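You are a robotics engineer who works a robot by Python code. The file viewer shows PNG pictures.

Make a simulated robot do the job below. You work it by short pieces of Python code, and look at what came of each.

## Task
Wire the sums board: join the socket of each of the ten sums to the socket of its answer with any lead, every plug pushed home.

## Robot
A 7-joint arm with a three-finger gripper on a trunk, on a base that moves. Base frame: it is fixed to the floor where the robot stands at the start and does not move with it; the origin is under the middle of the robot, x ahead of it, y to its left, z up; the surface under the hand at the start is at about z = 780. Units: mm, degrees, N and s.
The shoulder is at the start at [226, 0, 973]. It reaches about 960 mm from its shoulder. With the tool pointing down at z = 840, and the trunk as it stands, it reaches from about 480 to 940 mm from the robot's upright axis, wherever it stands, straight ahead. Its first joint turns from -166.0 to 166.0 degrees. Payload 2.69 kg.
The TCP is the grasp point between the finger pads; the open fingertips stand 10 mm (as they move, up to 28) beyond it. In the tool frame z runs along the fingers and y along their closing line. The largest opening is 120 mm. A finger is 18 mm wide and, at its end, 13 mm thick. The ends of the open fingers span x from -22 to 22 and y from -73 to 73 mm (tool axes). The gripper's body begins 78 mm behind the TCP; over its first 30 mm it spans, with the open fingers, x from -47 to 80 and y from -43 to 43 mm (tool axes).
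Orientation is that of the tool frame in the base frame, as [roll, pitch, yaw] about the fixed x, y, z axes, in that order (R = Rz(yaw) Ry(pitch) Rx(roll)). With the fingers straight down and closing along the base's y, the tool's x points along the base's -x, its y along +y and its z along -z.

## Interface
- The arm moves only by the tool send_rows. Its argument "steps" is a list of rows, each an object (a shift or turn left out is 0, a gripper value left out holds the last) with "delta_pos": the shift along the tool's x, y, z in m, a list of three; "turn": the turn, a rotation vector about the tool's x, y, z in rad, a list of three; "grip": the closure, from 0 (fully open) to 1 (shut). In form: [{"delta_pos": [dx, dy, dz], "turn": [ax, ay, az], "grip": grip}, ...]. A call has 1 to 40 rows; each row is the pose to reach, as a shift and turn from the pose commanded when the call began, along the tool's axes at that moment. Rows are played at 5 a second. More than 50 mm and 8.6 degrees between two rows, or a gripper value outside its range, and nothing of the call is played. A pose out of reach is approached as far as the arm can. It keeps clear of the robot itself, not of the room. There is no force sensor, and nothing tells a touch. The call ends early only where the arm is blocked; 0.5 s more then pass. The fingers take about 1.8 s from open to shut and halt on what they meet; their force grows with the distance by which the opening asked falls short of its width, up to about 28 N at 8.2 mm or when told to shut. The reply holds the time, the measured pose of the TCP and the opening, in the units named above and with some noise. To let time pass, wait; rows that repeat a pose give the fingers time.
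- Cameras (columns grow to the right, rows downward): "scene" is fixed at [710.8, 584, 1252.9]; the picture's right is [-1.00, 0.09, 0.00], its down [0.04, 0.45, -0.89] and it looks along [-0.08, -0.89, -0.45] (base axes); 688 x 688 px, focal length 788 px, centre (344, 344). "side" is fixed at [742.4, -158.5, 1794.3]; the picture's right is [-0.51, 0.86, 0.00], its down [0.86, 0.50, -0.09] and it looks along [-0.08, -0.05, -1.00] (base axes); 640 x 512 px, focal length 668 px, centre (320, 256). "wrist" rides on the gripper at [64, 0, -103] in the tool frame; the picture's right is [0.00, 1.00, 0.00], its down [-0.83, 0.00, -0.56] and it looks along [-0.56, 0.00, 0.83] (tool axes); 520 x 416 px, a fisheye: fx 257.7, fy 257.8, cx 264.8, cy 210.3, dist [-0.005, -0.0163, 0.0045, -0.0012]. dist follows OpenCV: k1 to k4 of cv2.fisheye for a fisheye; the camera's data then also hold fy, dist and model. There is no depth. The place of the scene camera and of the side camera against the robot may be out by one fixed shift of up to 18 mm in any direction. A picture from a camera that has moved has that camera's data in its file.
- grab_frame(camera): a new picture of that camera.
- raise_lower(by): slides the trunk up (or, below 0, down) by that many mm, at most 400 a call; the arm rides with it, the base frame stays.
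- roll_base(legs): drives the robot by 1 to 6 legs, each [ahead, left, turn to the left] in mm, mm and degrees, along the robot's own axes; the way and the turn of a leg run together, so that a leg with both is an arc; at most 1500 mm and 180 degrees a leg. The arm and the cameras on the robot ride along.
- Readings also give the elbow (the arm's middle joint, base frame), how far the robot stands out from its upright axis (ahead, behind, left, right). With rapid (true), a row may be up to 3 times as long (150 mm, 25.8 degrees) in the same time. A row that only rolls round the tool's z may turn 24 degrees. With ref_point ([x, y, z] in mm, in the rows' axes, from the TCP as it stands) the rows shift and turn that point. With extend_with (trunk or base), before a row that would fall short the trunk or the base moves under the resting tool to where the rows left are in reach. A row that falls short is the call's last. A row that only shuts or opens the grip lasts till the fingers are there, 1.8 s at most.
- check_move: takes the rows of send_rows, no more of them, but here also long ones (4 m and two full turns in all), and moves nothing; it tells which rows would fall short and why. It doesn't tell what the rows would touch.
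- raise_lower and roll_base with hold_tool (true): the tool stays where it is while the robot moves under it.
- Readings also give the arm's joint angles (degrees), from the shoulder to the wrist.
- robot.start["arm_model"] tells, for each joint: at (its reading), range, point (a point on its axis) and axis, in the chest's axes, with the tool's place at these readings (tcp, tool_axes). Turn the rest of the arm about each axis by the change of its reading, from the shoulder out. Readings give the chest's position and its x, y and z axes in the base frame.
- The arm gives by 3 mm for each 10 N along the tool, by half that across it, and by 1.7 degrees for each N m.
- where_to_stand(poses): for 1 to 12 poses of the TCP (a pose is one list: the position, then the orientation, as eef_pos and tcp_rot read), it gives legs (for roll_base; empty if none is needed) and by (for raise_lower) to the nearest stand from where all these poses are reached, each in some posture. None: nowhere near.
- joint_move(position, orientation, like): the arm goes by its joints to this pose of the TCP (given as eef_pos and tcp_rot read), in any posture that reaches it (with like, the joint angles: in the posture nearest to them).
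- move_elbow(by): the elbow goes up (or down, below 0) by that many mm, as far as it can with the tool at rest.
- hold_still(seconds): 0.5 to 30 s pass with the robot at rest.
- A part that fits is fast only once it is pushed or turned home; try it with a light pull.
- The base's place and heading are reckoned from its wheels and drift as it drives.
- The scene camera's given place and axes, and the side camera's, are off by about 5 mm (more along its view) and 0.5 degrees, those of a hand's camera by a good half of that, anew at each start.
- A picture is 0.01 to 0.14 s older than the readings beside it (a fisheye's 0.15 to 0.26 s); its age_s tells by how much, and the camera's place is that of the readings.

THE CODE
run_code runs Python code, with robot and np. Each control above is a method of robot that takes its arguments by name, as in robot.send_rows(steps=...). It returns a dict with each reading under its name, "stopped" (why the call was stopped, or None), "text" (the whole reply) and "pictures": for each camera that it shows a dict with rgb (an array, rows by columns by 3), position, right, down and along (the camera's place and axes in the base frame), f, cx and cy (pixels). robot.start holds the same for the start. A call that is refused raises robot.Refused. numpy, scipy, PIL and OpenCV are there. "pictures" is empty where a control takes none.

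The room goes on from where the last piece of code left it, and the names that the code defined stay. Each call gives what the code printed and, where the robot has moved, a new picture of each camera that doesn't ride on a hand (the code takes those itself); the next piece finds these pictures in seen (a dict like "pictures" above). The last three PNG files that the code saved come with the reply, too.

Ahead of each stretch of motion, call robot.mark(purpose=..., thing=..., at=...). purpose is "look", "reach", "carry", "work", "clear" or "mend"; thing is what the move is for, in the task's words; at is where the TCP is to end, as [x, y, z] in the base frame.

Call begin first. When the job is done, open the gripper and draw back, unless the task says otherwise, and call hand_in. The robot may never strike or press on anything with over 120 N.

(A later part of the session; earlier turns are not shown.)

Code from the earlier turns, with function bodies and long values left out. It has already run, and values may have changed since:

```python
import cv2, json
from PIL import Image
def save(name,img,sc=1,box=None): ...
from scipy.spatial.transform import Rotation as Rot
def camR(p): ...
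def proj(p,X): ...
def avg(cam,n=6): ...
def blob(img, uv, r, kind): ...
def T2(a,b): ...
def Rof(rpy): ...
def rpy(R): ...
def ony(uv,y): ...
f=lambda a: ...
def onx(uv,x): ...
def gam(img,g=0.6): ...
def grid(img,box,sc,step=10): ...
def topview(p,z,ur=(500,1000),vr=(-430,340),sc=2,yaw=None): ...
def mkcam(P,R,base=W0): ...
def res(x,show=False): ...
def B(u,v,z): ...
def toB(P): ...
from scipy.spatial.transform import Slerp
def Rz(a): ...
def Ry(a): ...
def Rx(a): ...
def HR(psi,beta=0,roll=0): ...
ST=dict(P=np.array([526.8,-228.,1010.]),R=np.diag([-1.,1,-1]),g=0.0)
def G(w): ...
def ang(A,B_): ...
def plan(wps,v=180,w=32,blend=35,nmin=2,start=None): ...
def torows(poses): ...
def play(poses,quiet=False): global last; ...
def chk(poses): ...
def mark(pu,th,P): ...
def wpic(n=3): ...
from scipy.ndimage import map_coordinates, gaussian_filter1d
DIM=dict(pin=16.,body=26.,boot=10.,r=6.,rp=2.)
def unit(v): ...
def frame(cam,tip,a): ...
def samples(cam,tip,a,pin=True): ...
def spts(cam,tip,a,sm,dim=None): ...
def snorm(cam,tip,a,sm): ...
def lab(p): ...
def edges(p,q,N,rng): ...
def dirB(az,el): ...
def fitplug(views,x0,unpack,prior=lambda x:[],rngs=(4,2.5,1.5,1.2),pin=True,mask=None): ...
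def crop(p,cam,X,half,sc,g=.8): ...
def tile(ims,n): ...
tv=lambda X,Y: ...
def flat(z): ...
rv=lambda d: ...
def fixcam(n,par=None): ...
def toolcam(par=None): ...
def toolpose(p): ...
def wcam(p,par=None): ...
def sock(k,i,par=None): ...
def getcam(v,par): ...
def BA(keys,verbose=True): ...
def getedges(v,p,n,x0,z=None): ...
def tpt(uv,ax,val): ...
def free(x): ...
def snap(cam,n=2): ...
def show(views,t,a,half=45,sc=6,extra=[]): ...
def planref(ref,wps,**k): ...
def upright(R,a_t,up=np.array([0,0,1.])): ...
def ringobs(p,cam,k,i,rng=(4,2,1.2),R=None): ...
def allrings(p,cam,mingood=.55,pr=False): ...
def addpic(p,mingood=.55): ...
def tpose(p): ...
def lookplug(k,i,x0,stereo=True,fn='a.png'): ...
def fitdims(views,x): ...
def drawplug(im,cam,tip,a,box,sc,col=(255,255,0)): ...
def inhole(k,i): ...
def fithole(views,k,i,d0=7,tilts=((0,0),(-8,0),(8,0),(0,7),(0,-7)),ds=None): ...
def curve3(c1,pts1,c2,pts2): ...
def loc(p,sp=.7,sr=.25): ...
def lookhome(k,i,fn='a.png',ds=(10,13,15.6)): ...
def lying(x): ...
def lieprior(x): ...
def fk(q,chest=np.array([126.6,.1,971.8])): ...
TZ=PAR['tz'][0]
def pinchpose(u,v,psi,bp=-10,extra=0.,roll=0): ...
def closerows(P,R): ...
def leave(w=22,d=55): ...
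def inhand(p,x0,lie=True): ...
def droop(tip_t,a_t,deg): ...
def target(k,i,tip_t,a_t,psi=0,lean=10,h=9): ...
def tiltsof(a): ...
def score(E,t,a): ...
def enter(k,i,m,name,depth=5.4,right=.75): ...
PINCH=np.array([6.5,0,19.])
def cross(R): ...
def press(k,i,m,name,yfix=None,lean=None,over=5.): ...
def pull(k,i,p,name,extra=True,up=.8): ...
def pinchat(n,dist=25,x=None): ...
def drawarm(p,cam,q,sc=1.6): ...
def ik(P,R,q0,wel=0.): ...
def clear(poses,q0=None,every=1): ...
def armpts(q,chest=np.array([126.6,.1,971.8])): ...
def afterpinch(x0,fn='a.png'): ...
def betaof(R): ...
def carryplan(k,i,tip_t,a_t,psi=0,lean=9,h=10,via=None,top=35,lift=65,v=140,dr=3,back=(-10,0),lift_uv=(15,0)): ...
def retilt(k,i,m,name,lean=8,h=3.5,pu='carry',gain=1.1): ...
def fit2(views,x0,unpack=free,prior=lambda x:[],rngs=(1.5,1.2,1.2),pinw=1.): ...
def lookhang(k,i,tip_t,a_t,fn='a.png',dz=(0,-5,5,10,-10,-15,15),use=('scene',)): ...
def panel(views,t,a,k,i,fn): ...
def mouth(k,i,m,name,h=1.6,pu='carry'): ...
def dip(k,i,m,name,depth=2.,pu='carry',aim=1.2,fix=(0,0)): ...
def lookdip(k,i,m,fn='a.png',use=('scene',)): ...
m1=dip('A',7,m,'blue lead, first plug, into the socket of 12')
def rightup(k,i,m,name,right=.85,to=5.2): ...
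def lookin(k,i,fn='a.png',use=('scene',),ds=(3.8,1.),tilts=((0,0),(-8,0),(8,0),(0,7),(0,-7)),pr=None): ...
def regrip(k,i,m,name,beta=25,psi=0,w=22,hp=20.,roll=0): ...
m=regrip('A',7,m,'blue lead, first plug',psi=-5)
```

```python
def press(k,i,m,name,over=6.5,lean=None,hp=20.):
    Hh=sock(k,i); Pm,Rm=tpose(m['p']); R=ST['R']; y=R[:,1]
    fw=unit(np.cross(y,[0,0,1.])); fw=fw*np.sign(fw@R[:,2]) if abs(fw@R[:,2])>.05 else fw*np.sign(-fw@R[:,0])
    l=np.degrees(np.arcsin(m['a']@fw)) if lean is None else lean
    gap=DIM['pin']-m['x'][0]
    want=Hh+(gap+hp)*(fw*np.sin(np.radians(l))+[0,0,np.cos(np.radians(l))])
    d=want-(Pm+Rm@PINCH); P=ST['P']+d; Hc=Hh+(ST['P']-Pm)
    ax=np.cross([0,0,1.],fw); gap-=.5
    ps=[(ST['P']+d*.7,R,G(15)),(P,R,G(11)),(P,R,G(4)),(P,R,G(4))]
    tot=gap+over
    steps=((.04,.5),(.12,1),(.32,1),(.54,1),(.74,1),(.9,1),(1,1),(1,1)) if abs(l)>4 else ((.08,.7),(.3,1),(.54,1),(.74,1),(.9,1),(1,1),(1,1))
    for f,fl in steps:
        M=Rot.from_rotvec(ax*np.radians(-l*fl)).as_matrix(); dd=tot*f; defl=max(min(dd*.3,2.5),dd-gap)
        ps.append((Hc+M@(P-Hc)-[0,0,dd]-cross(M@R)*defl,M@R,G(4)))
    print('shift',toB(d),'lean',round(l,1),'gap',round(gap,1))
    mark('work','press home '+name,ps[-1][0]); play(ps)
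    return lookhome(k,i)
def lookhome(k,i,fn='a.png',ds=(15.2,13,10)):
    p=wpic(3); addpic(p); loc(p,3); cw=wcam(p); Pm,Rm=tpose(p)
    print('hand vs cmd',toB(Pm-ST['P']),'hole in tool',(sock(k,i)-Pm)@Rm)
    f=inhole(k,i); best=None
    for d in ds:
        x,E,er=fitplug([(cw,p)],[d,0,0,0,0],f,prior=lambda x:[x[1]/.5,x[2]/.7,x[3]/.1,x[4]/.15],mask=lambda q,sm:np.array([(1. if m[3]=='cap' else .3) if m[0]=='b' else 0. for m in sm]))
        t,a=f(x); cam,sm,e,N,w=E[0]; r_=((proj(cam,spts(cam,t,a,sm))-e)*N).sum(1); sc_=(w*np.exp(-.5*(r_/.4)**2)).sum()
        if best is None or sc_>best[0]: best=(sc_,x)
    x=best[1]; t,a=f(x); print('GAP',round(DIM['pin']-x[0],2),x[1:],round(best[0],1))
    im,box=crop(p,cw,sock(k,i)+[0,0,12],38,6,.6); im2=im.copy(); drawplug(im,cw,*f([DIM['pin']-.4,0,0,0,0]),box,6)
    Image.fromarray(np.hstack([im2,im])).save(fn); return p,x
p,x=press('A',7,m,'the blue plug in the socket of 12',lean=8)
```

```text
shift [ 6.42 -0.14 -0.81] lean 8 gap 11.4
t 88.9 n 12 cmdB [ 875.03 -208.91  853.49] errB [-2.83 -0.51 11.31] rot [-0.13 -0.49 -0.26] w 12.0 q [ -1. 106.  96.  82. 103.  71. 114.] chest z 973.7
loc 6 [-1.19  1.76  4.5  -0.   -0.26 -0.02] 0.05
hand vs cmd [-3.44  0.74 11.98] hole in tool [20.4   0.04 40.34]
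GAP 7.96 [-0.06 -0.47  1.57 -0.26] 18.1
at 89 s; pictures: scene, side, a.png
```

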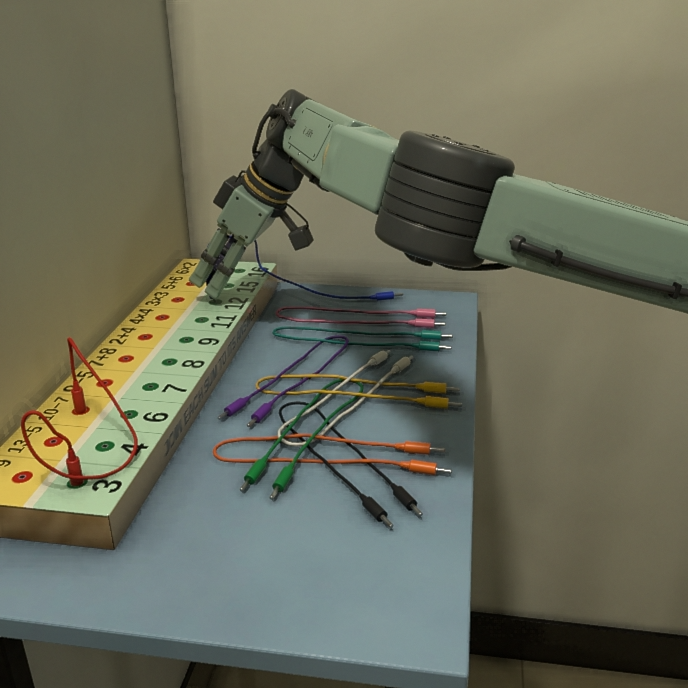

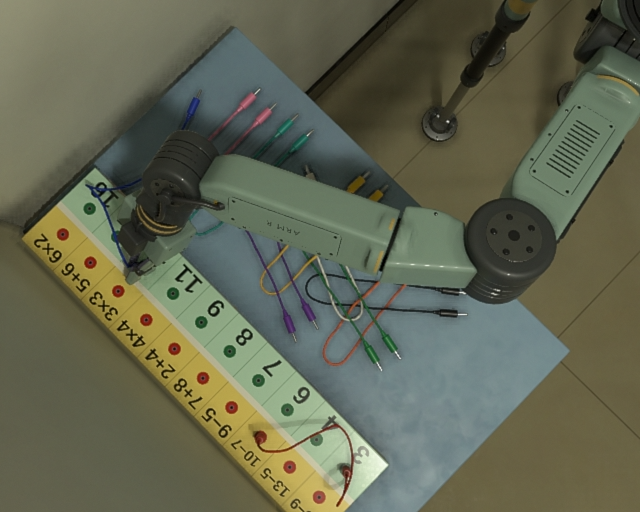

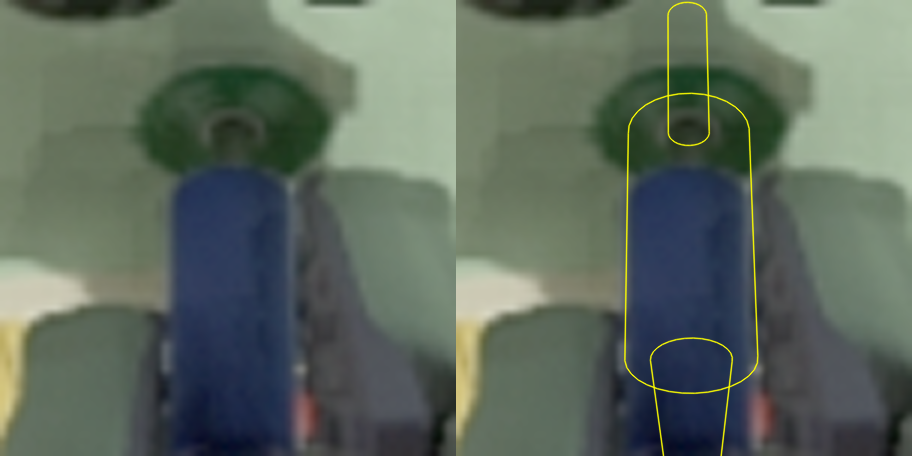

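```python
sc=snap('scene',6); cs=fixcam('scene'); cw=wcam(p); Pm,Rm=tpose(p)
for l0 in (0,5,10):
    x,sc_,nu=fit2([(cw,p)],[7.5,l0,0,0,0],inhole('A',7),prior=lambda x:[x[3]/.3,x[4]/.3],pinw=0.,rngs=(4,2,1.2,1.2)); print(x,sc_,nu)
t,a=inhole('A',7)(x); print('tool',(t-Pm)@Rm,a@Rm,(t+41*a-Pm)@Rm)
im1=grid(gam(p['rgb'],.55),(235,110,305,230),8); drawplug(im1,cw,t,a,np.array([235,110]),8)
im2=grid(gam(sc['rgb'],.7),(185,255,245,315),16,5); im3=im2.copy(); drawplug(im3,cs,t,a,np.array([185,255]),16)
Image.fromarray(np.hstack([im1,grid(gam(p['rgb'],.55),(235,110,305,230),8)])).save('a.png')
Image.fromarray(np.hstack([im2,im3])).save('b.png')
```

```text
[ 8.04  8.2  -1.11  0.01 -0.05] [24.0] [-0.16 -0.2   0.  ]
[ 7.82  6.72 -1.05  0.01 -0.04] [23.9] [-0.18 -0.2   0.  ]
[ 7.84  6.77 -1.    0.01 -0.06] [23.9] [-0.19 -0.18  0.  ]
tool [25.47  0.03 46.32] [-0.65 -0.01 -0.76] [-1.11 -0.24 15.09]
at 89 s; pictures: a.png, b.png
```

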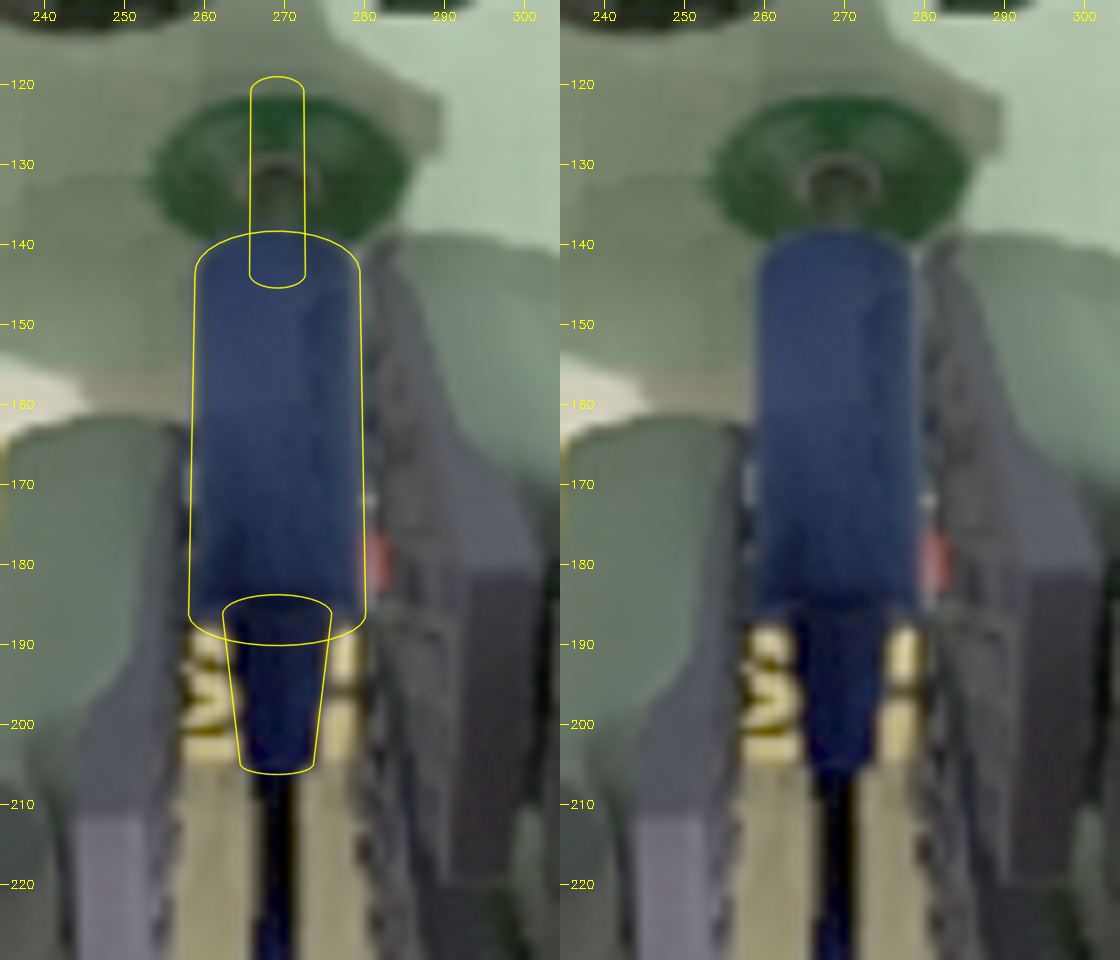

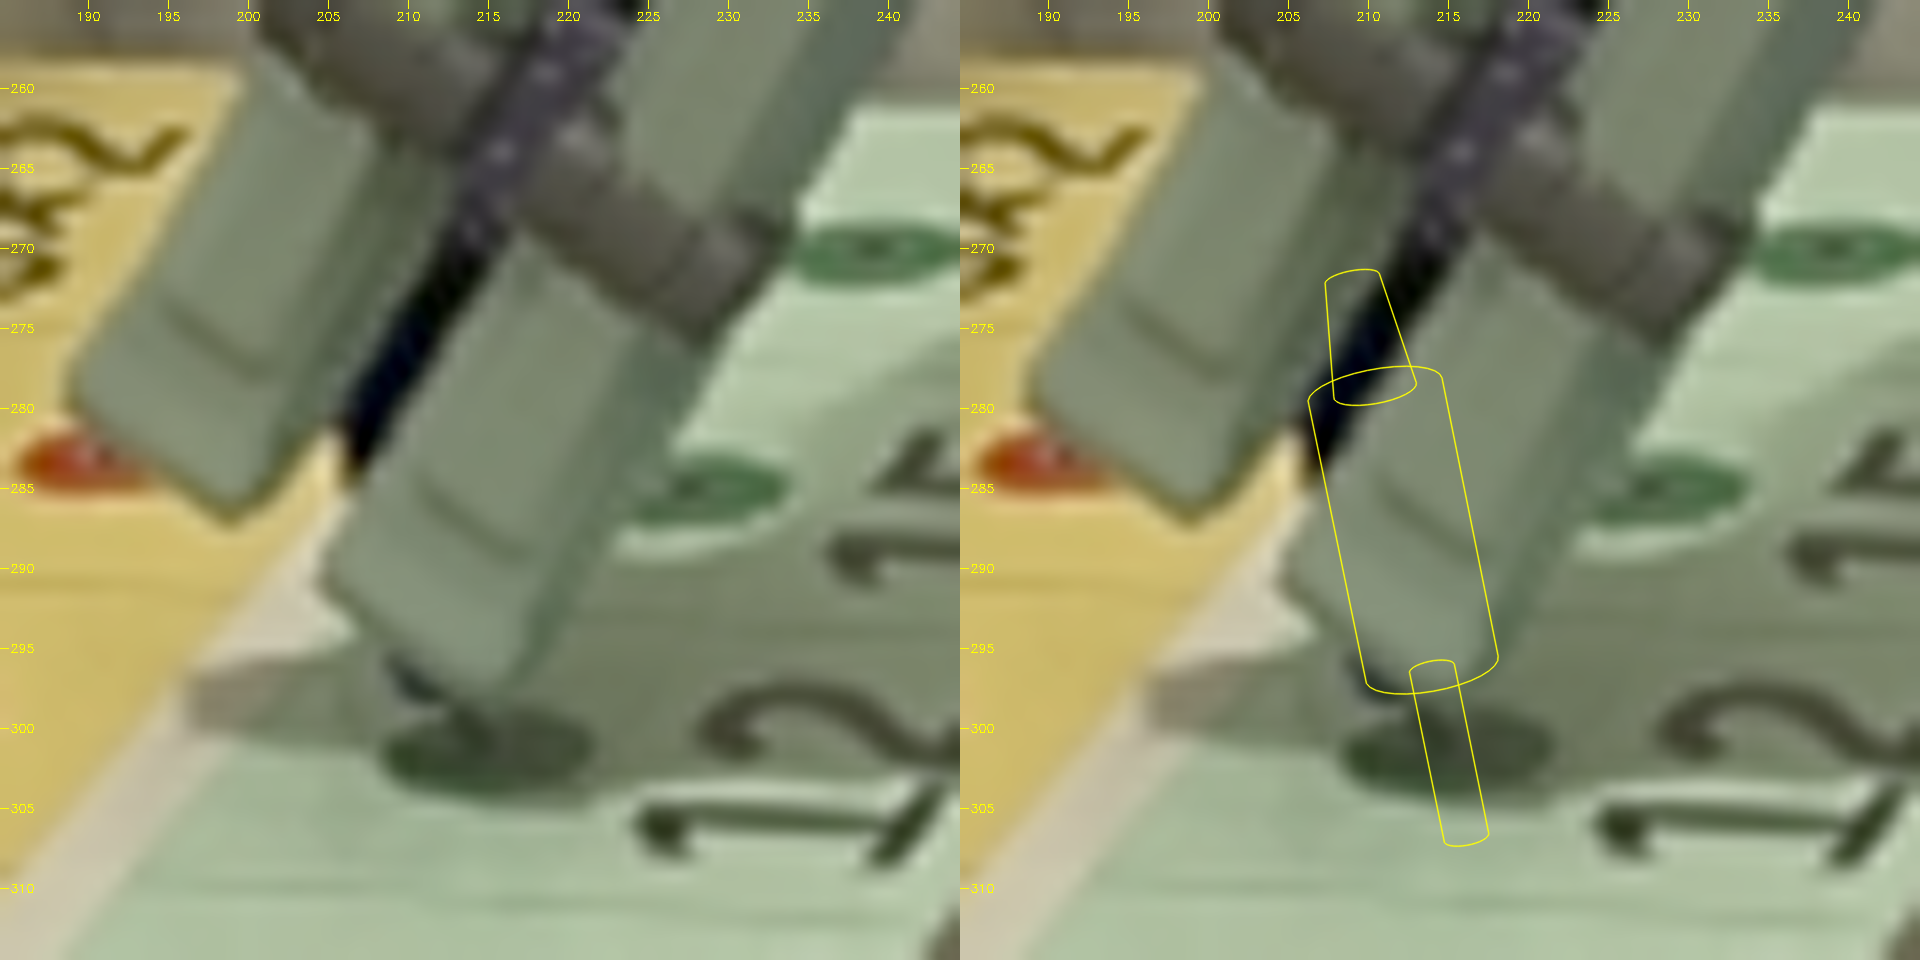

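```python
R=ST['R']; P=ST['P'].copy(); d=Pm-P-B(-1,.65,.5)
Pn=sock('A',7)+B(1,-.65,-.5)+[0,0,7.8+20.5]-R@PINCH
ps=[(P+d*.55,R,G(4)),(P+d+B(-1.5,0,0),R,G(4)),(P+d+B(-2.5,0,0),R,G(15)),(Pn,R,G(16)),(Pn,R,G(16))]
mark('mend','let the blue plug stand up in the socket of 12 and grip it anew',Pn); play(ps)
m=lookin('A',7,use=(),ds=(8,6),tilts=((0,0),(6,0)))
sc=snap('scene',6); im2=grid(gam(sc['rgb'],.7),(185,255,245,315),10,5); im3=im2.copy(); drawplug(im3,cs,m['t'],m['a'],np.array([185,255]),10)
Image.fromarray(np.hstack([im2,im3])).save('b.png')
```

```text
t 90.2 n 5 cmdB [ 873.01 -208.82  867.85] errB [-0.85 -0.82  1.05] rot [ 0.02  0.2  -0.2 ] w 15.4 q [ -1. 107.  96.  81. 102.  72. 115.] chest z 973.2
loc 11 [-0.1   1.71 -0.28 -0.05 -0.   -0.08] 0.06
in hole: depth,tilts,offset [ 7.31 -5.11  0.38  0.    0.12] [27.1]
hole in tool [21.47 -0.32 42.85] hand-cmd [-1.31  1.13  0.37]
at 90 s; pictures: scene, side, a.png, b.png
```

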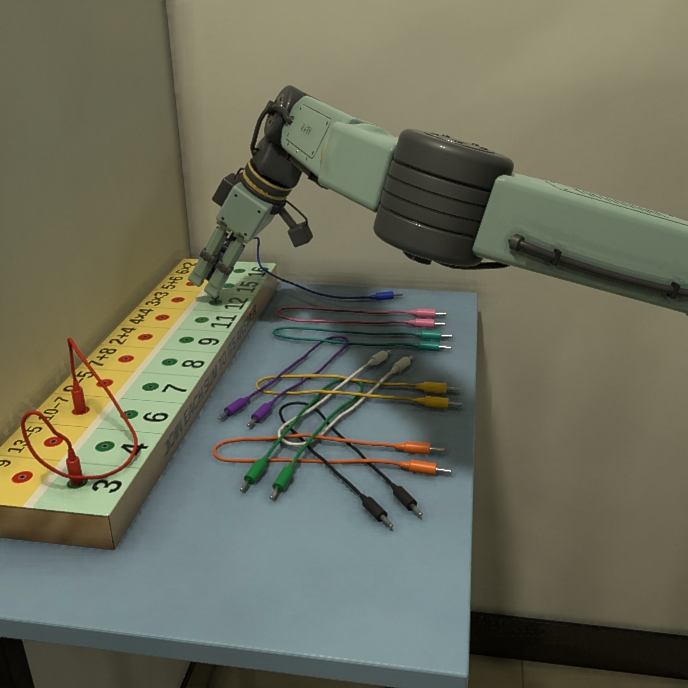

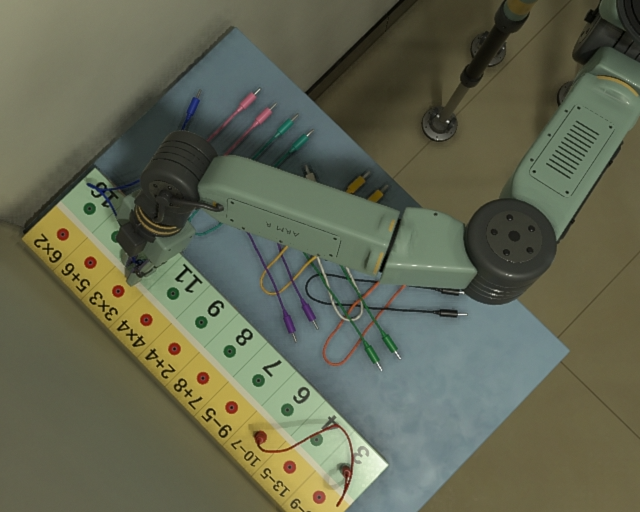

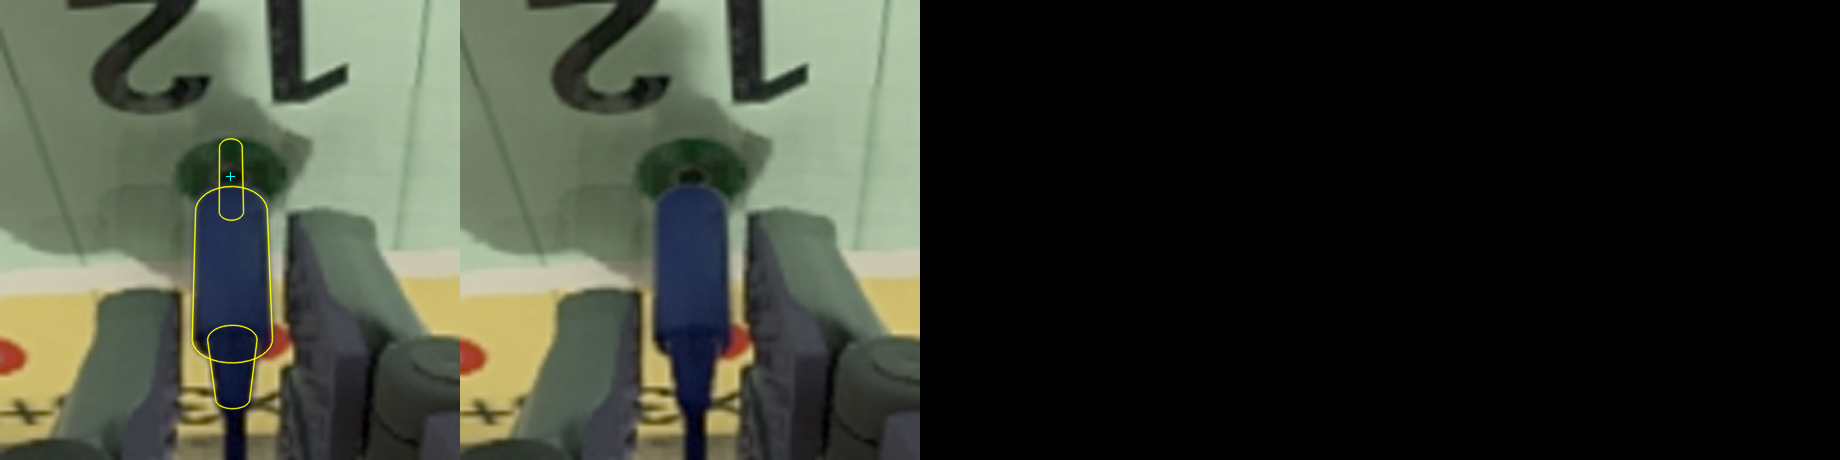

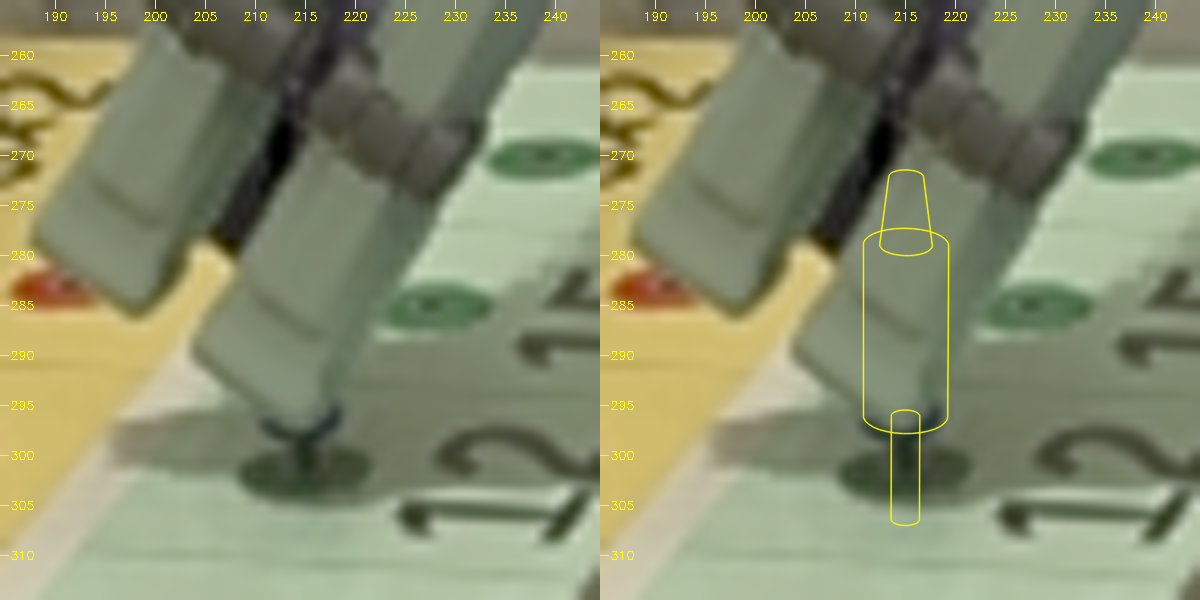

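```python
m['x'][0]=8.3
p,x=press('A',7,m,'the blue plug in the socket of 12',lean=-1)
```

```text
shift [-0.13 -0.38 -0.85] lean -1 gap 6.8
t 93.1 n 11 cmdB [ 875.39 -209.42  853.78] errB [-2.53  0.27  6.22] rot [ 0.23 -0.32 -0.34] w 11.6 q [ -0. 106.  96.  80. 102.  72. 115.] chest z 973.4
loc 11 [-1.02  2.18  2.25  0.01 -0.16 -0.12] 0.07
hand vs cmd [-2.86  1.47  6.82] hole in tool [17.67 -0.39 36.17]
GAP 0.28 [-0.32 -0.15  0.04  0.16] 15.4
at 93 s; pictures: scene, side, a.png
```

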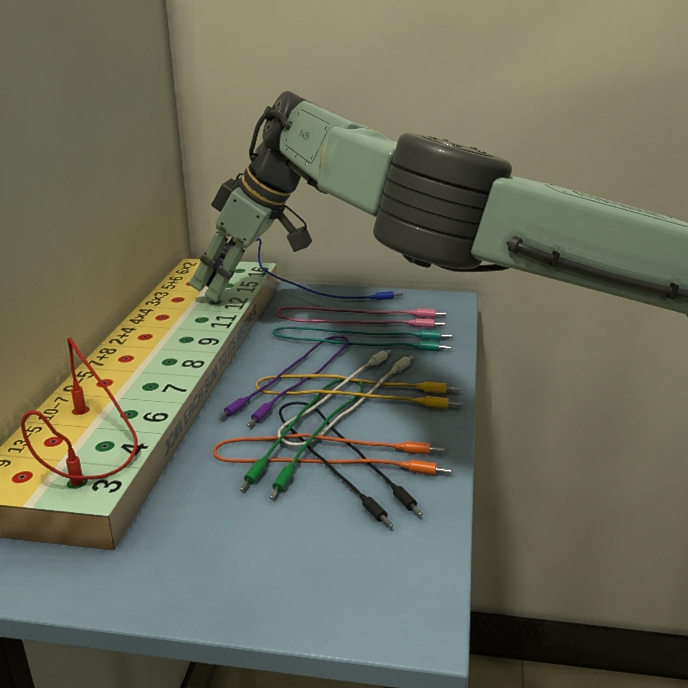

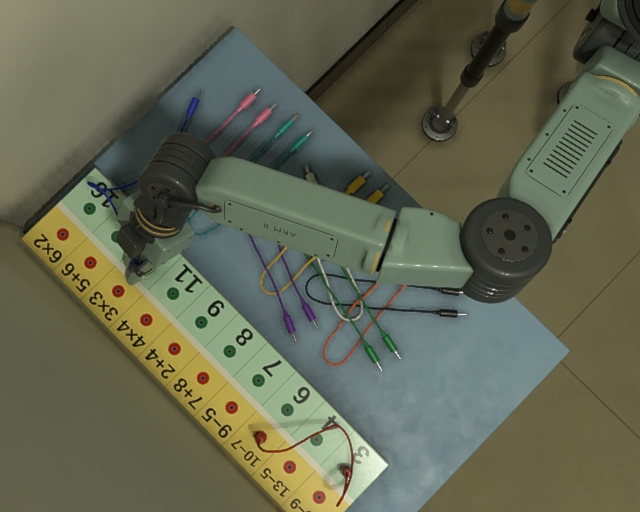

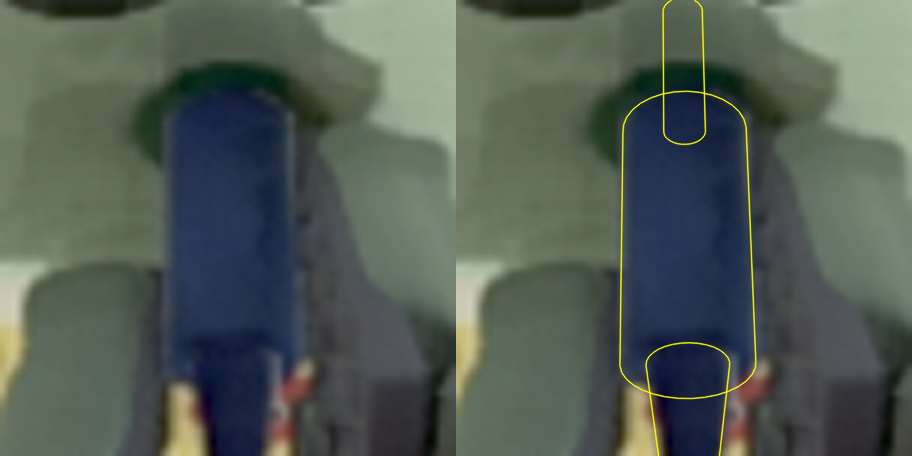

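```python
def pull(k,i,p,m,name,extra=False,up=1.):
    Pm,Rm=tpose(p); d=Pm-ST['P']; P=ST['P'].copy(); R=ST['R']; ps=[]
    n0=m.get('n0',tpose(m['p'])[0]-m['p']['Pc']); d=d-n0
    lat=np.r_[d[:2],0]-cross(R)*d[2]
    if extra: ps+=[(P+lat-[0,0,.8]-cross(R)*.8,R,G(4)),(P+lat*.7-[0,0,1]-cross(R),R,G(4))]
    tgt=P+d+[0,0,up]+cross(R)*up
    ps+=[(P+(tgt-P)*f,R,G(4)) for f in (.4,.85,1)]
    mark('work','light pull on '+name,tgt); play(ps)
    return lookhome(k,i)
p,x=pull('A',7,p,m,'the blue plug in the socket of 12')
def tops(ur,vr,sc=4,z=786,cams=('side','scene'),fn='b.png',marks=()):
    ims=[]; out={}
    for n in cams:
        q=snap(n,4); out[n]=q; im=topview(dict(fixcam(n),rgb=gam(q['rgb'],.8)),z,ur,vr,sc)
        for c in marks: cv2.circle(im,(int((vr[1]-c[1])*sc),int((ur[1]-c[0])*sc)),5,(255,255,0),1)
        ims.append(im)
    Image.fromarray(np.hstack(ims)).save(fn); return out
F=tops((580,800),(-400,-240))
```

```text
t 94.0 n 3 cmdB [ 873.57 -209.06  861.23] errB [-0.82 -0.12 -1.23] rot [ 0.23 -0.22 -0.34] w 11.6 q [ -0. 106.  96.  81. 102.  72. 115.] chest z 973.2
loc 11 [-0.31  1.71 -0.17  0.18 -0.05 -0.07] 0.06
hand vs cmd [-0.9   1.   -0.62] hole in tool [17.7  -0.38 36.16]
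GAP 0.3 [-0.4   0.14  0.04  0.06] 14.2
at 94 s; pictures: scene, side, a.png, b.png
```

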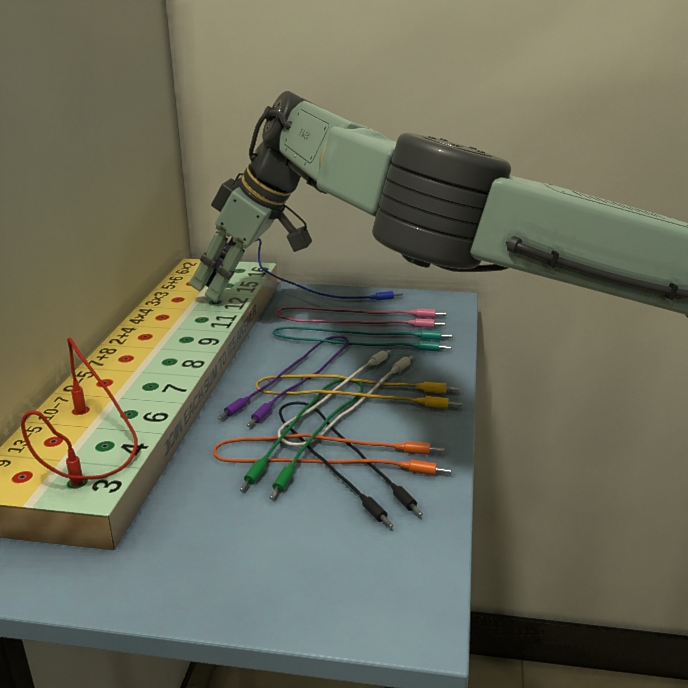

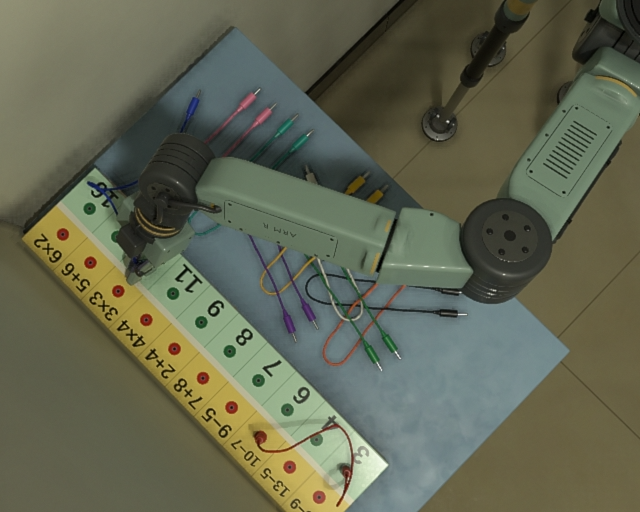

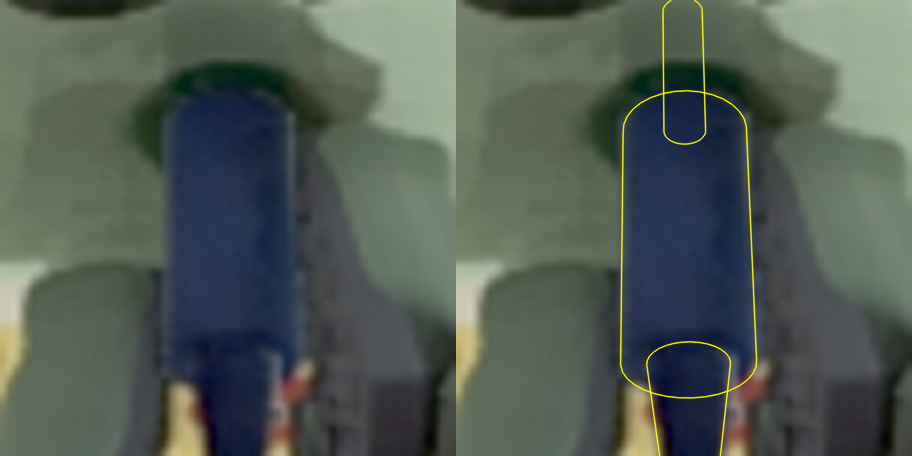

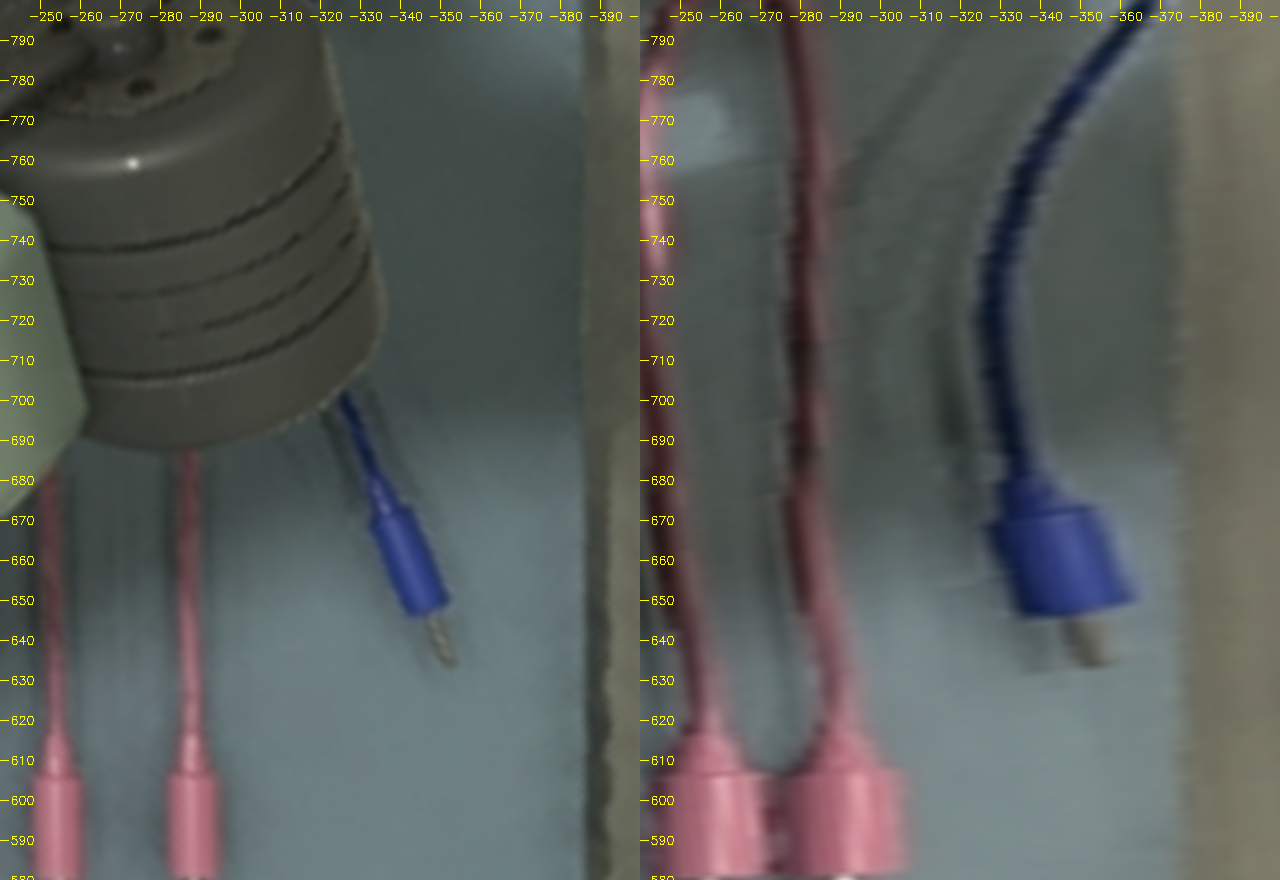

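```python
def findplug(F,tip,boot,fn='a.png',extra=()):
    views=[(fixcam(n),q) for n,q in F.items()]+list(extra)
    az=np.degrees(np.arctan2(boot[1]-tip[1],boot[0]-tip[0]))
    x,E,er=fitplug(views,[tip[0],tip[1],TZ+5.8,az,0],lying,prior=lieprior,rngs=(2.5,1.5,1.2)); print('plug',x,round(er,2),score(E,*lying(x)))
    return x,views
def trace(views,x,n=7,step=7.):
    "follow the cable from the boot by its colour, in all views"
    t,a=lying(x) if len(x)==5 else x; cols=[]
    for cam,q in views:
        uv=proj(cam,[t+a*s_ for s_ in (24,28,32,44,46)]); L=lab(q)
        cols.append(np.median([[map_coordinates(L[...,c],[[v_],[u_]],order=1)[0] for c in range(3)] for u_,v_ in uv],0))
    P=t+a*51; d=a.copy(); pts=[P]
    g=np.linspace(-.5,.5,21); G1,G2=np.meshgrid(g,g); G1,G2=G1.ravel(),G2.ravel()
    for j in range(n):
        e1=unit(np.cross(d,[0,0,1.])); e2=np.cross(e1,d)
        D=d+G1[:,None]*e1+G2[:,None]*e2; D/=np.linalg.norm(D,axis=1)[:,None]; sc_=-(G1**2+G2**2)*1.0
        for (cam,q),col in zip(views,cols):
            L=lab(q); tot=0
            for f in (.7,1,1.5):
                X=P+D*step*f; uv=proj(cam,X); tg=proj(cam,P+d*5)[0]-proj(cam,P)[0]; nn=unit([tg[1],-tg[0]])
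                px=np.linalg.norm(proj(cam,P+frame(cam,P-29*d,d)[0])-proj(cam,P))
                smp=lambda z:np.stack([map_coordinates(L[...,c],[z[:,1],z[:,0]],order=1,mode='nearest') for c in range(3)],-1)
                dist=lambda z:np.linalg.norm((smp(z)-col)*[.5,1,1],axis=1)
                o=max(1.6,2.6*px); i_=.8*px
                tot=tot+(dist(uv+nn*o)+dist(uv-nn*o))/2-(dist(uv)+dist(uv+nn*i_)+dist(uv-nn*i_))/3
            sc_=sc_+tot/max(np.abs(tot).max(),6)
        sc_=sc_-np.clip(TZ+1.5-(P+D*step)[:,2],0,None)*2
        d=D[sc_.argmax()]; P=P+d*step; pts.append(P)
    return np.array(pts)
def showtrace(views,x,pts,fn='a.png',C=None):
    t,a=lying(x); ims=[]
    for cam,q in views:
        px=np.linalg.norm(proj(cam,t+50*a+frame(cam,t,a)[0])-proj(cam,t+50*a)); h=min(int(65*px),150); s2=260/h
        im,box=crop(q,cam,t+55*a,h,s2,.7); drawplug(im,cam,t,a,box,s2)
        for z in (proj(cam,pts)-box[:2]+.5)*s2-.5: cv2.circle(im,(int(round(z[0])),int(round(z[1]))),2,(0,255,255),-1)
        ims.append(im)
    Image.fromarray(tile(ims,len(ims))).save(fn)
    b=toB(pts); b[:,2]-=TZ; print(b.round(1).tolist())
x,views=findplug(F,(633,-353),(681,-333)); pts=trace(views,x,4); showtrace(views,x,pts)
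def pinchfrom(pts,dist=25,step=7.):
    ss=np.arange(len(pts))*step; at=lambda s_:np.array([np.interp(s_,ss,toB(pts)[:,k]) for k in range(3)])
    c=at(dist); d=at(min(dist+12,ss[-1]))-at(dist-14)
    return c,np.degrees(np.arctan2(d[1],d[0])),np.degrees(np.arctan2(d[2],np.hypot(d[0],d[1])))
c,psi,sl=pinchfrom(pts); print(c,psi,sl)
def gopinch(c,psi,bp,extra,name,via=(),ret=80,w=22,wpre=13,above=(15,0,85),run=True,roll=0,v=170):
    Pg,Rg=pinchpose(c[0],c[1],psi,bp,extra,roll)
    first,wp=leave(w,ret); sl=Slerp([0,1],Rot.from_matrix([ST['R'],Rg]))
    pts=[wp[0]]+[B(*q) for q in via]+[Pg+B(*above)]
    dd=np.cumsum([0]+[np.linalg.norm(pts[j+1]-pts[j]) for j in range(len(pts)-1)]); fr=dd/dd[-1]*.95
    wps=[(q,sl(f).as_matrix(),G(w if j<len(pts)-1 else 19)) for j,(q,f) in enumerate(zip(pts,fr))]+[(Pg+[0,0,2],Rg,G(wpre))]
    ps=first+plan(wps,v=v,blend=50,start=dict(P=ST['P'],R=ST['R'],g=G(w)))
    print(len(ps),chk(ps)); clear(ps,every=2)
    if run: mark('reach',name,Pg); play(ps+closerows(Pg,Rg))
    return ps
ps=gopinch(c,psi,-10,.6,'blue lead, second plug',run=False,above=(10,12,85))
```

```text
plug [ 633.69 -352.81  786.84   23.      0.37] 0.1 [28.9, 30.2]
[[680.6, -332.9, 6.1], [687.1, -330.5, 7.1], [693.6, -327.8, 7.5], [700.0, -325.1, 7.9], [706.9, -323.6, 8.0]]
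[ 703.92 -324.24  789.05] 18.330643084340117 2.0048342924340465
17 every row is in reach
clearance {'side': (31, 'hand'), 'back': (72, 'hand'), 'table': (1, 'hand')} q end [17. 98. 91. 65. 72. 93. 94.] ik err 0.0
at 94 s; pictures: scene, side, a.png
```

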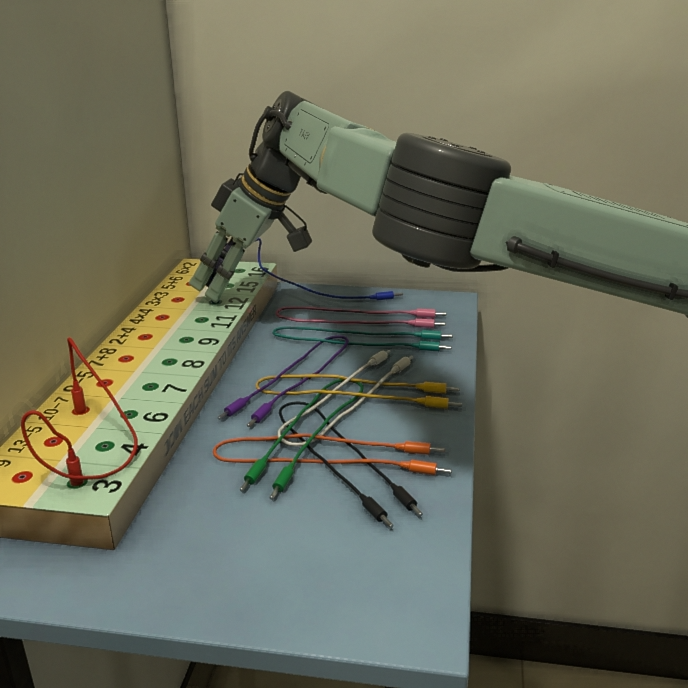

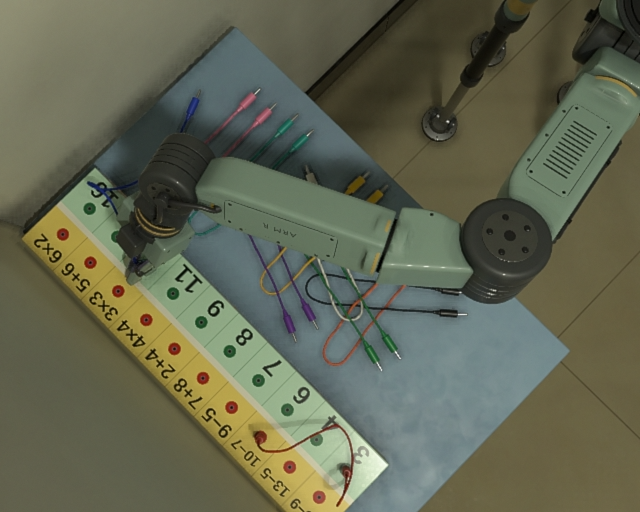

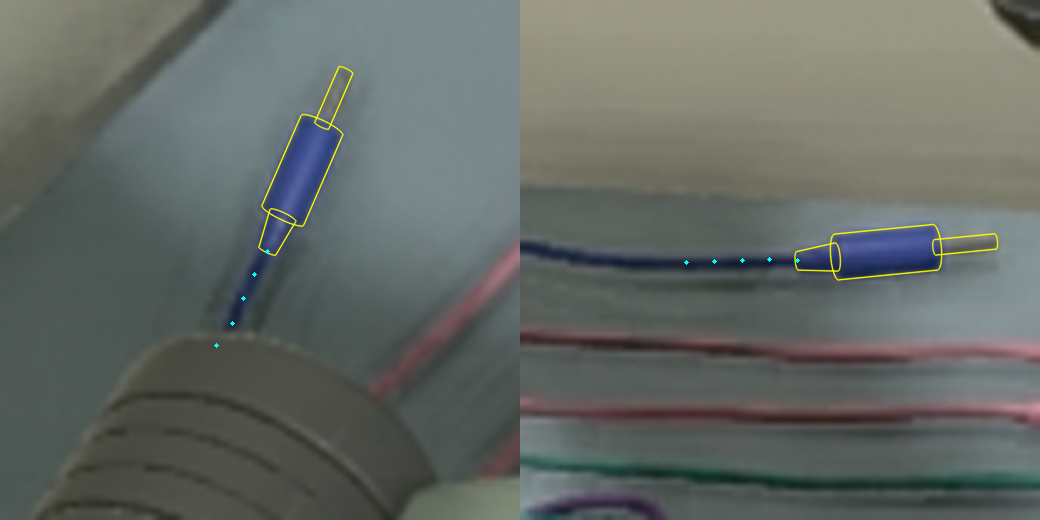

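```python
gopinch(c,20,-13,.6,'blue lead, second plug',above=(10,12,85))
tip_t,a_t=afterpinch(x)
ps,tip2,a2=carryplan('S',9,tip_t,a_t,psi=-15,top=45,lean=9,h=7,dr=5,lift_uv=(15,20))
print(np.array([toB(P+R@tip2) for P,R,g in ps]).round())
```

```text
18 every row is in reach
clearance {'side': (33, 'hand'), 'back': (73, 'hand'), 'table': (1, 'hand')} q end [17. 97. 90. 62. 71. 94. 94.] ik err 0.0
t 98.7 n 21 cmdB [ 709.03 -322.38  810.25] errB [ 0.32 -1.45  1.75] rot [ 0.03 -0.09  0.1 ] w 2.4 q [17. 95. 87. 62. 74. 96. 94.] chest z 970.5
in hand [ 633.18 -352.09  786.81   20.55    1.56] 0.1 tip [74.16 -0.63 41.98] axis [-0.97  0.01 -0.25]
beta 62 rows 20 every row is in reach
clearance {'side': (35, 'hand'), 'back': (18, 'hand'), 'table': (10, 'hand')} q end [  9. 105. 101.  78. 133.  56. 101.] ik err 0.0
[[ 633. -350.  782.]
 [ 635. -348.  790.]
 [ 639. -343.  806.]
 [ 646. -336.  828.]
 [ 659. -332.  842.]
 [ 680. -330.  848.]
 [ 703. -330.  850.]
 [ 726. -329.  851.]
 [ 749. -329.  853.]
 [ 772. -329.  855.]
 [ 795. -328.  856.]
 [ 818. -328.  858.]
 [ 841. -327.  860.]
 [ 864. -327.  861.]
 [ 887. -327.  863.]
 [ 910. -326.  864.]
 [ 924. -326.  853.]
 [ 928. -326.  837.]
 [ 930. -326.  829.]
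 [ 931. -326.  828.]]
at 99 s; pictures: scene, side, a.png
```

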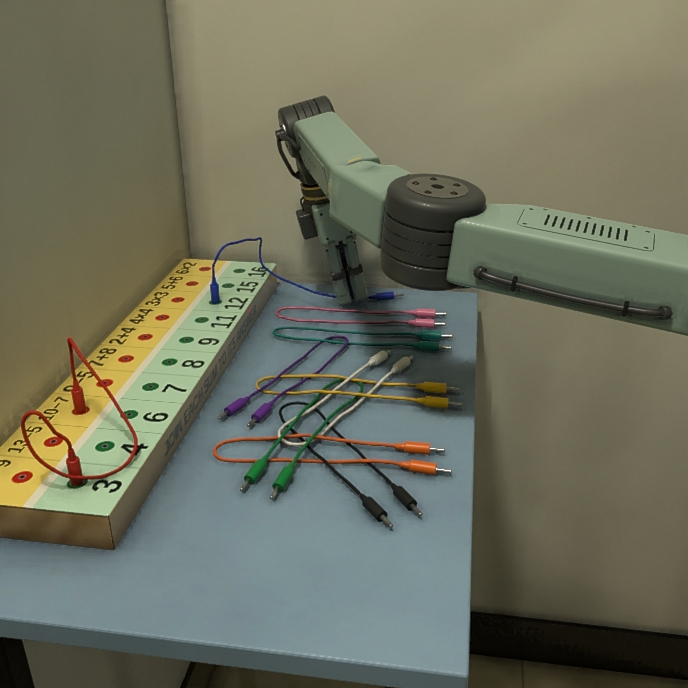

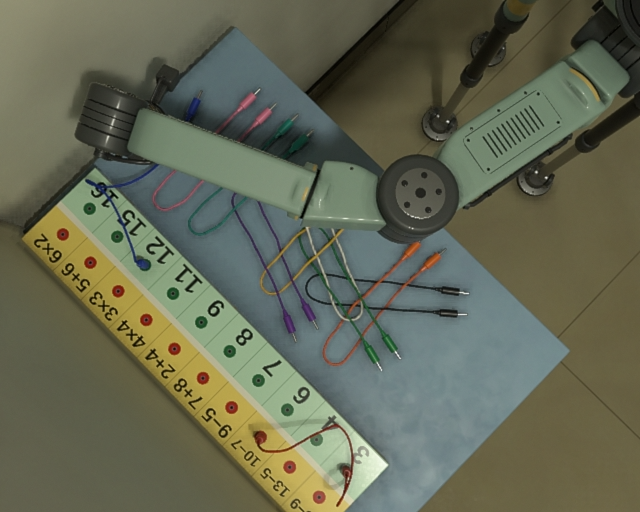

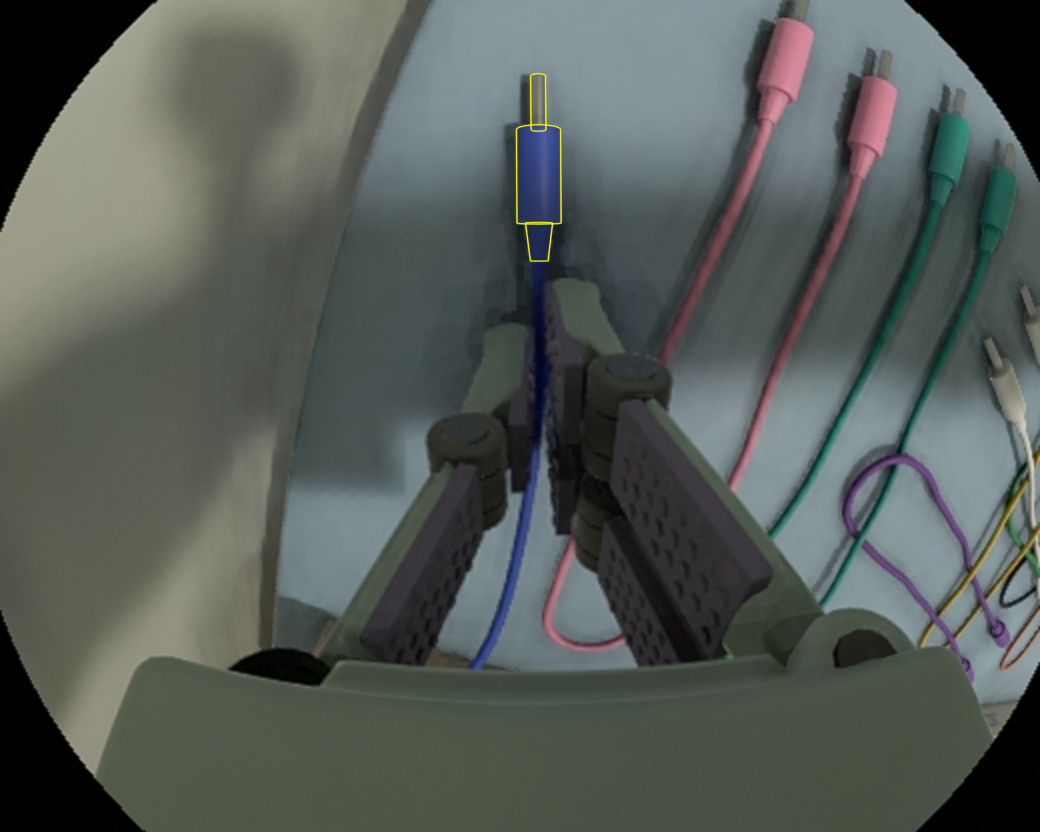

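```python
ps,tip2,a2=carryplan('S',9,tip_t,a_t,psi=-15,top=70,lean=9,h=7,dr=5,lift_uv=(25,8),lift=80,via=[(820,-328,915)],back=(-14,0),v=150)
mark('carry','blue lead, second plug, to the socket of 6x2',ps[-1][0]); play(ps)
m=lookhang('S',9,tip2,a2)
save('b.png',gam(m['p']['rgb'],.8),2)
```

```text
beta 62 rows 21 every row is in reach
clearance {'side': (33, 'hand'), 'back': (18, 'hand'), 'table': (1, 'hand')} q end [  9. 106. 101.  78. 133.  56. 101.] ik err 0.0
t 103.2 n 21 cmdB [ 924.02 -324.27  913.51] errB [ 0.22 -1.33  0.69] rot [ 0.02 -0.06  0.18] w 1.9 q [  9. 104.  99.  78. 134.  57. 103.] chest z 970.1
loc 3 [-0.03  2.25 -0.37 -0.06  0.04 -0.1 ] 0.05
wrist only [0.77 0.94 5.83] [10.28 -3.18] 36.4
stereo     [2.86 0.43 4.88] [ 8.42 -2.66] [37.6, 37.7] [ 0.08  0.23  0.07 -0.29  0.18  0.08]
in tool [72.31 -0.16 51.2 ] [-0.94 -0.   -0.34] hand-cmd [-0.64  1.1  -0.09]
at 103 s; pictures: scene, side, a.png, b.png
```

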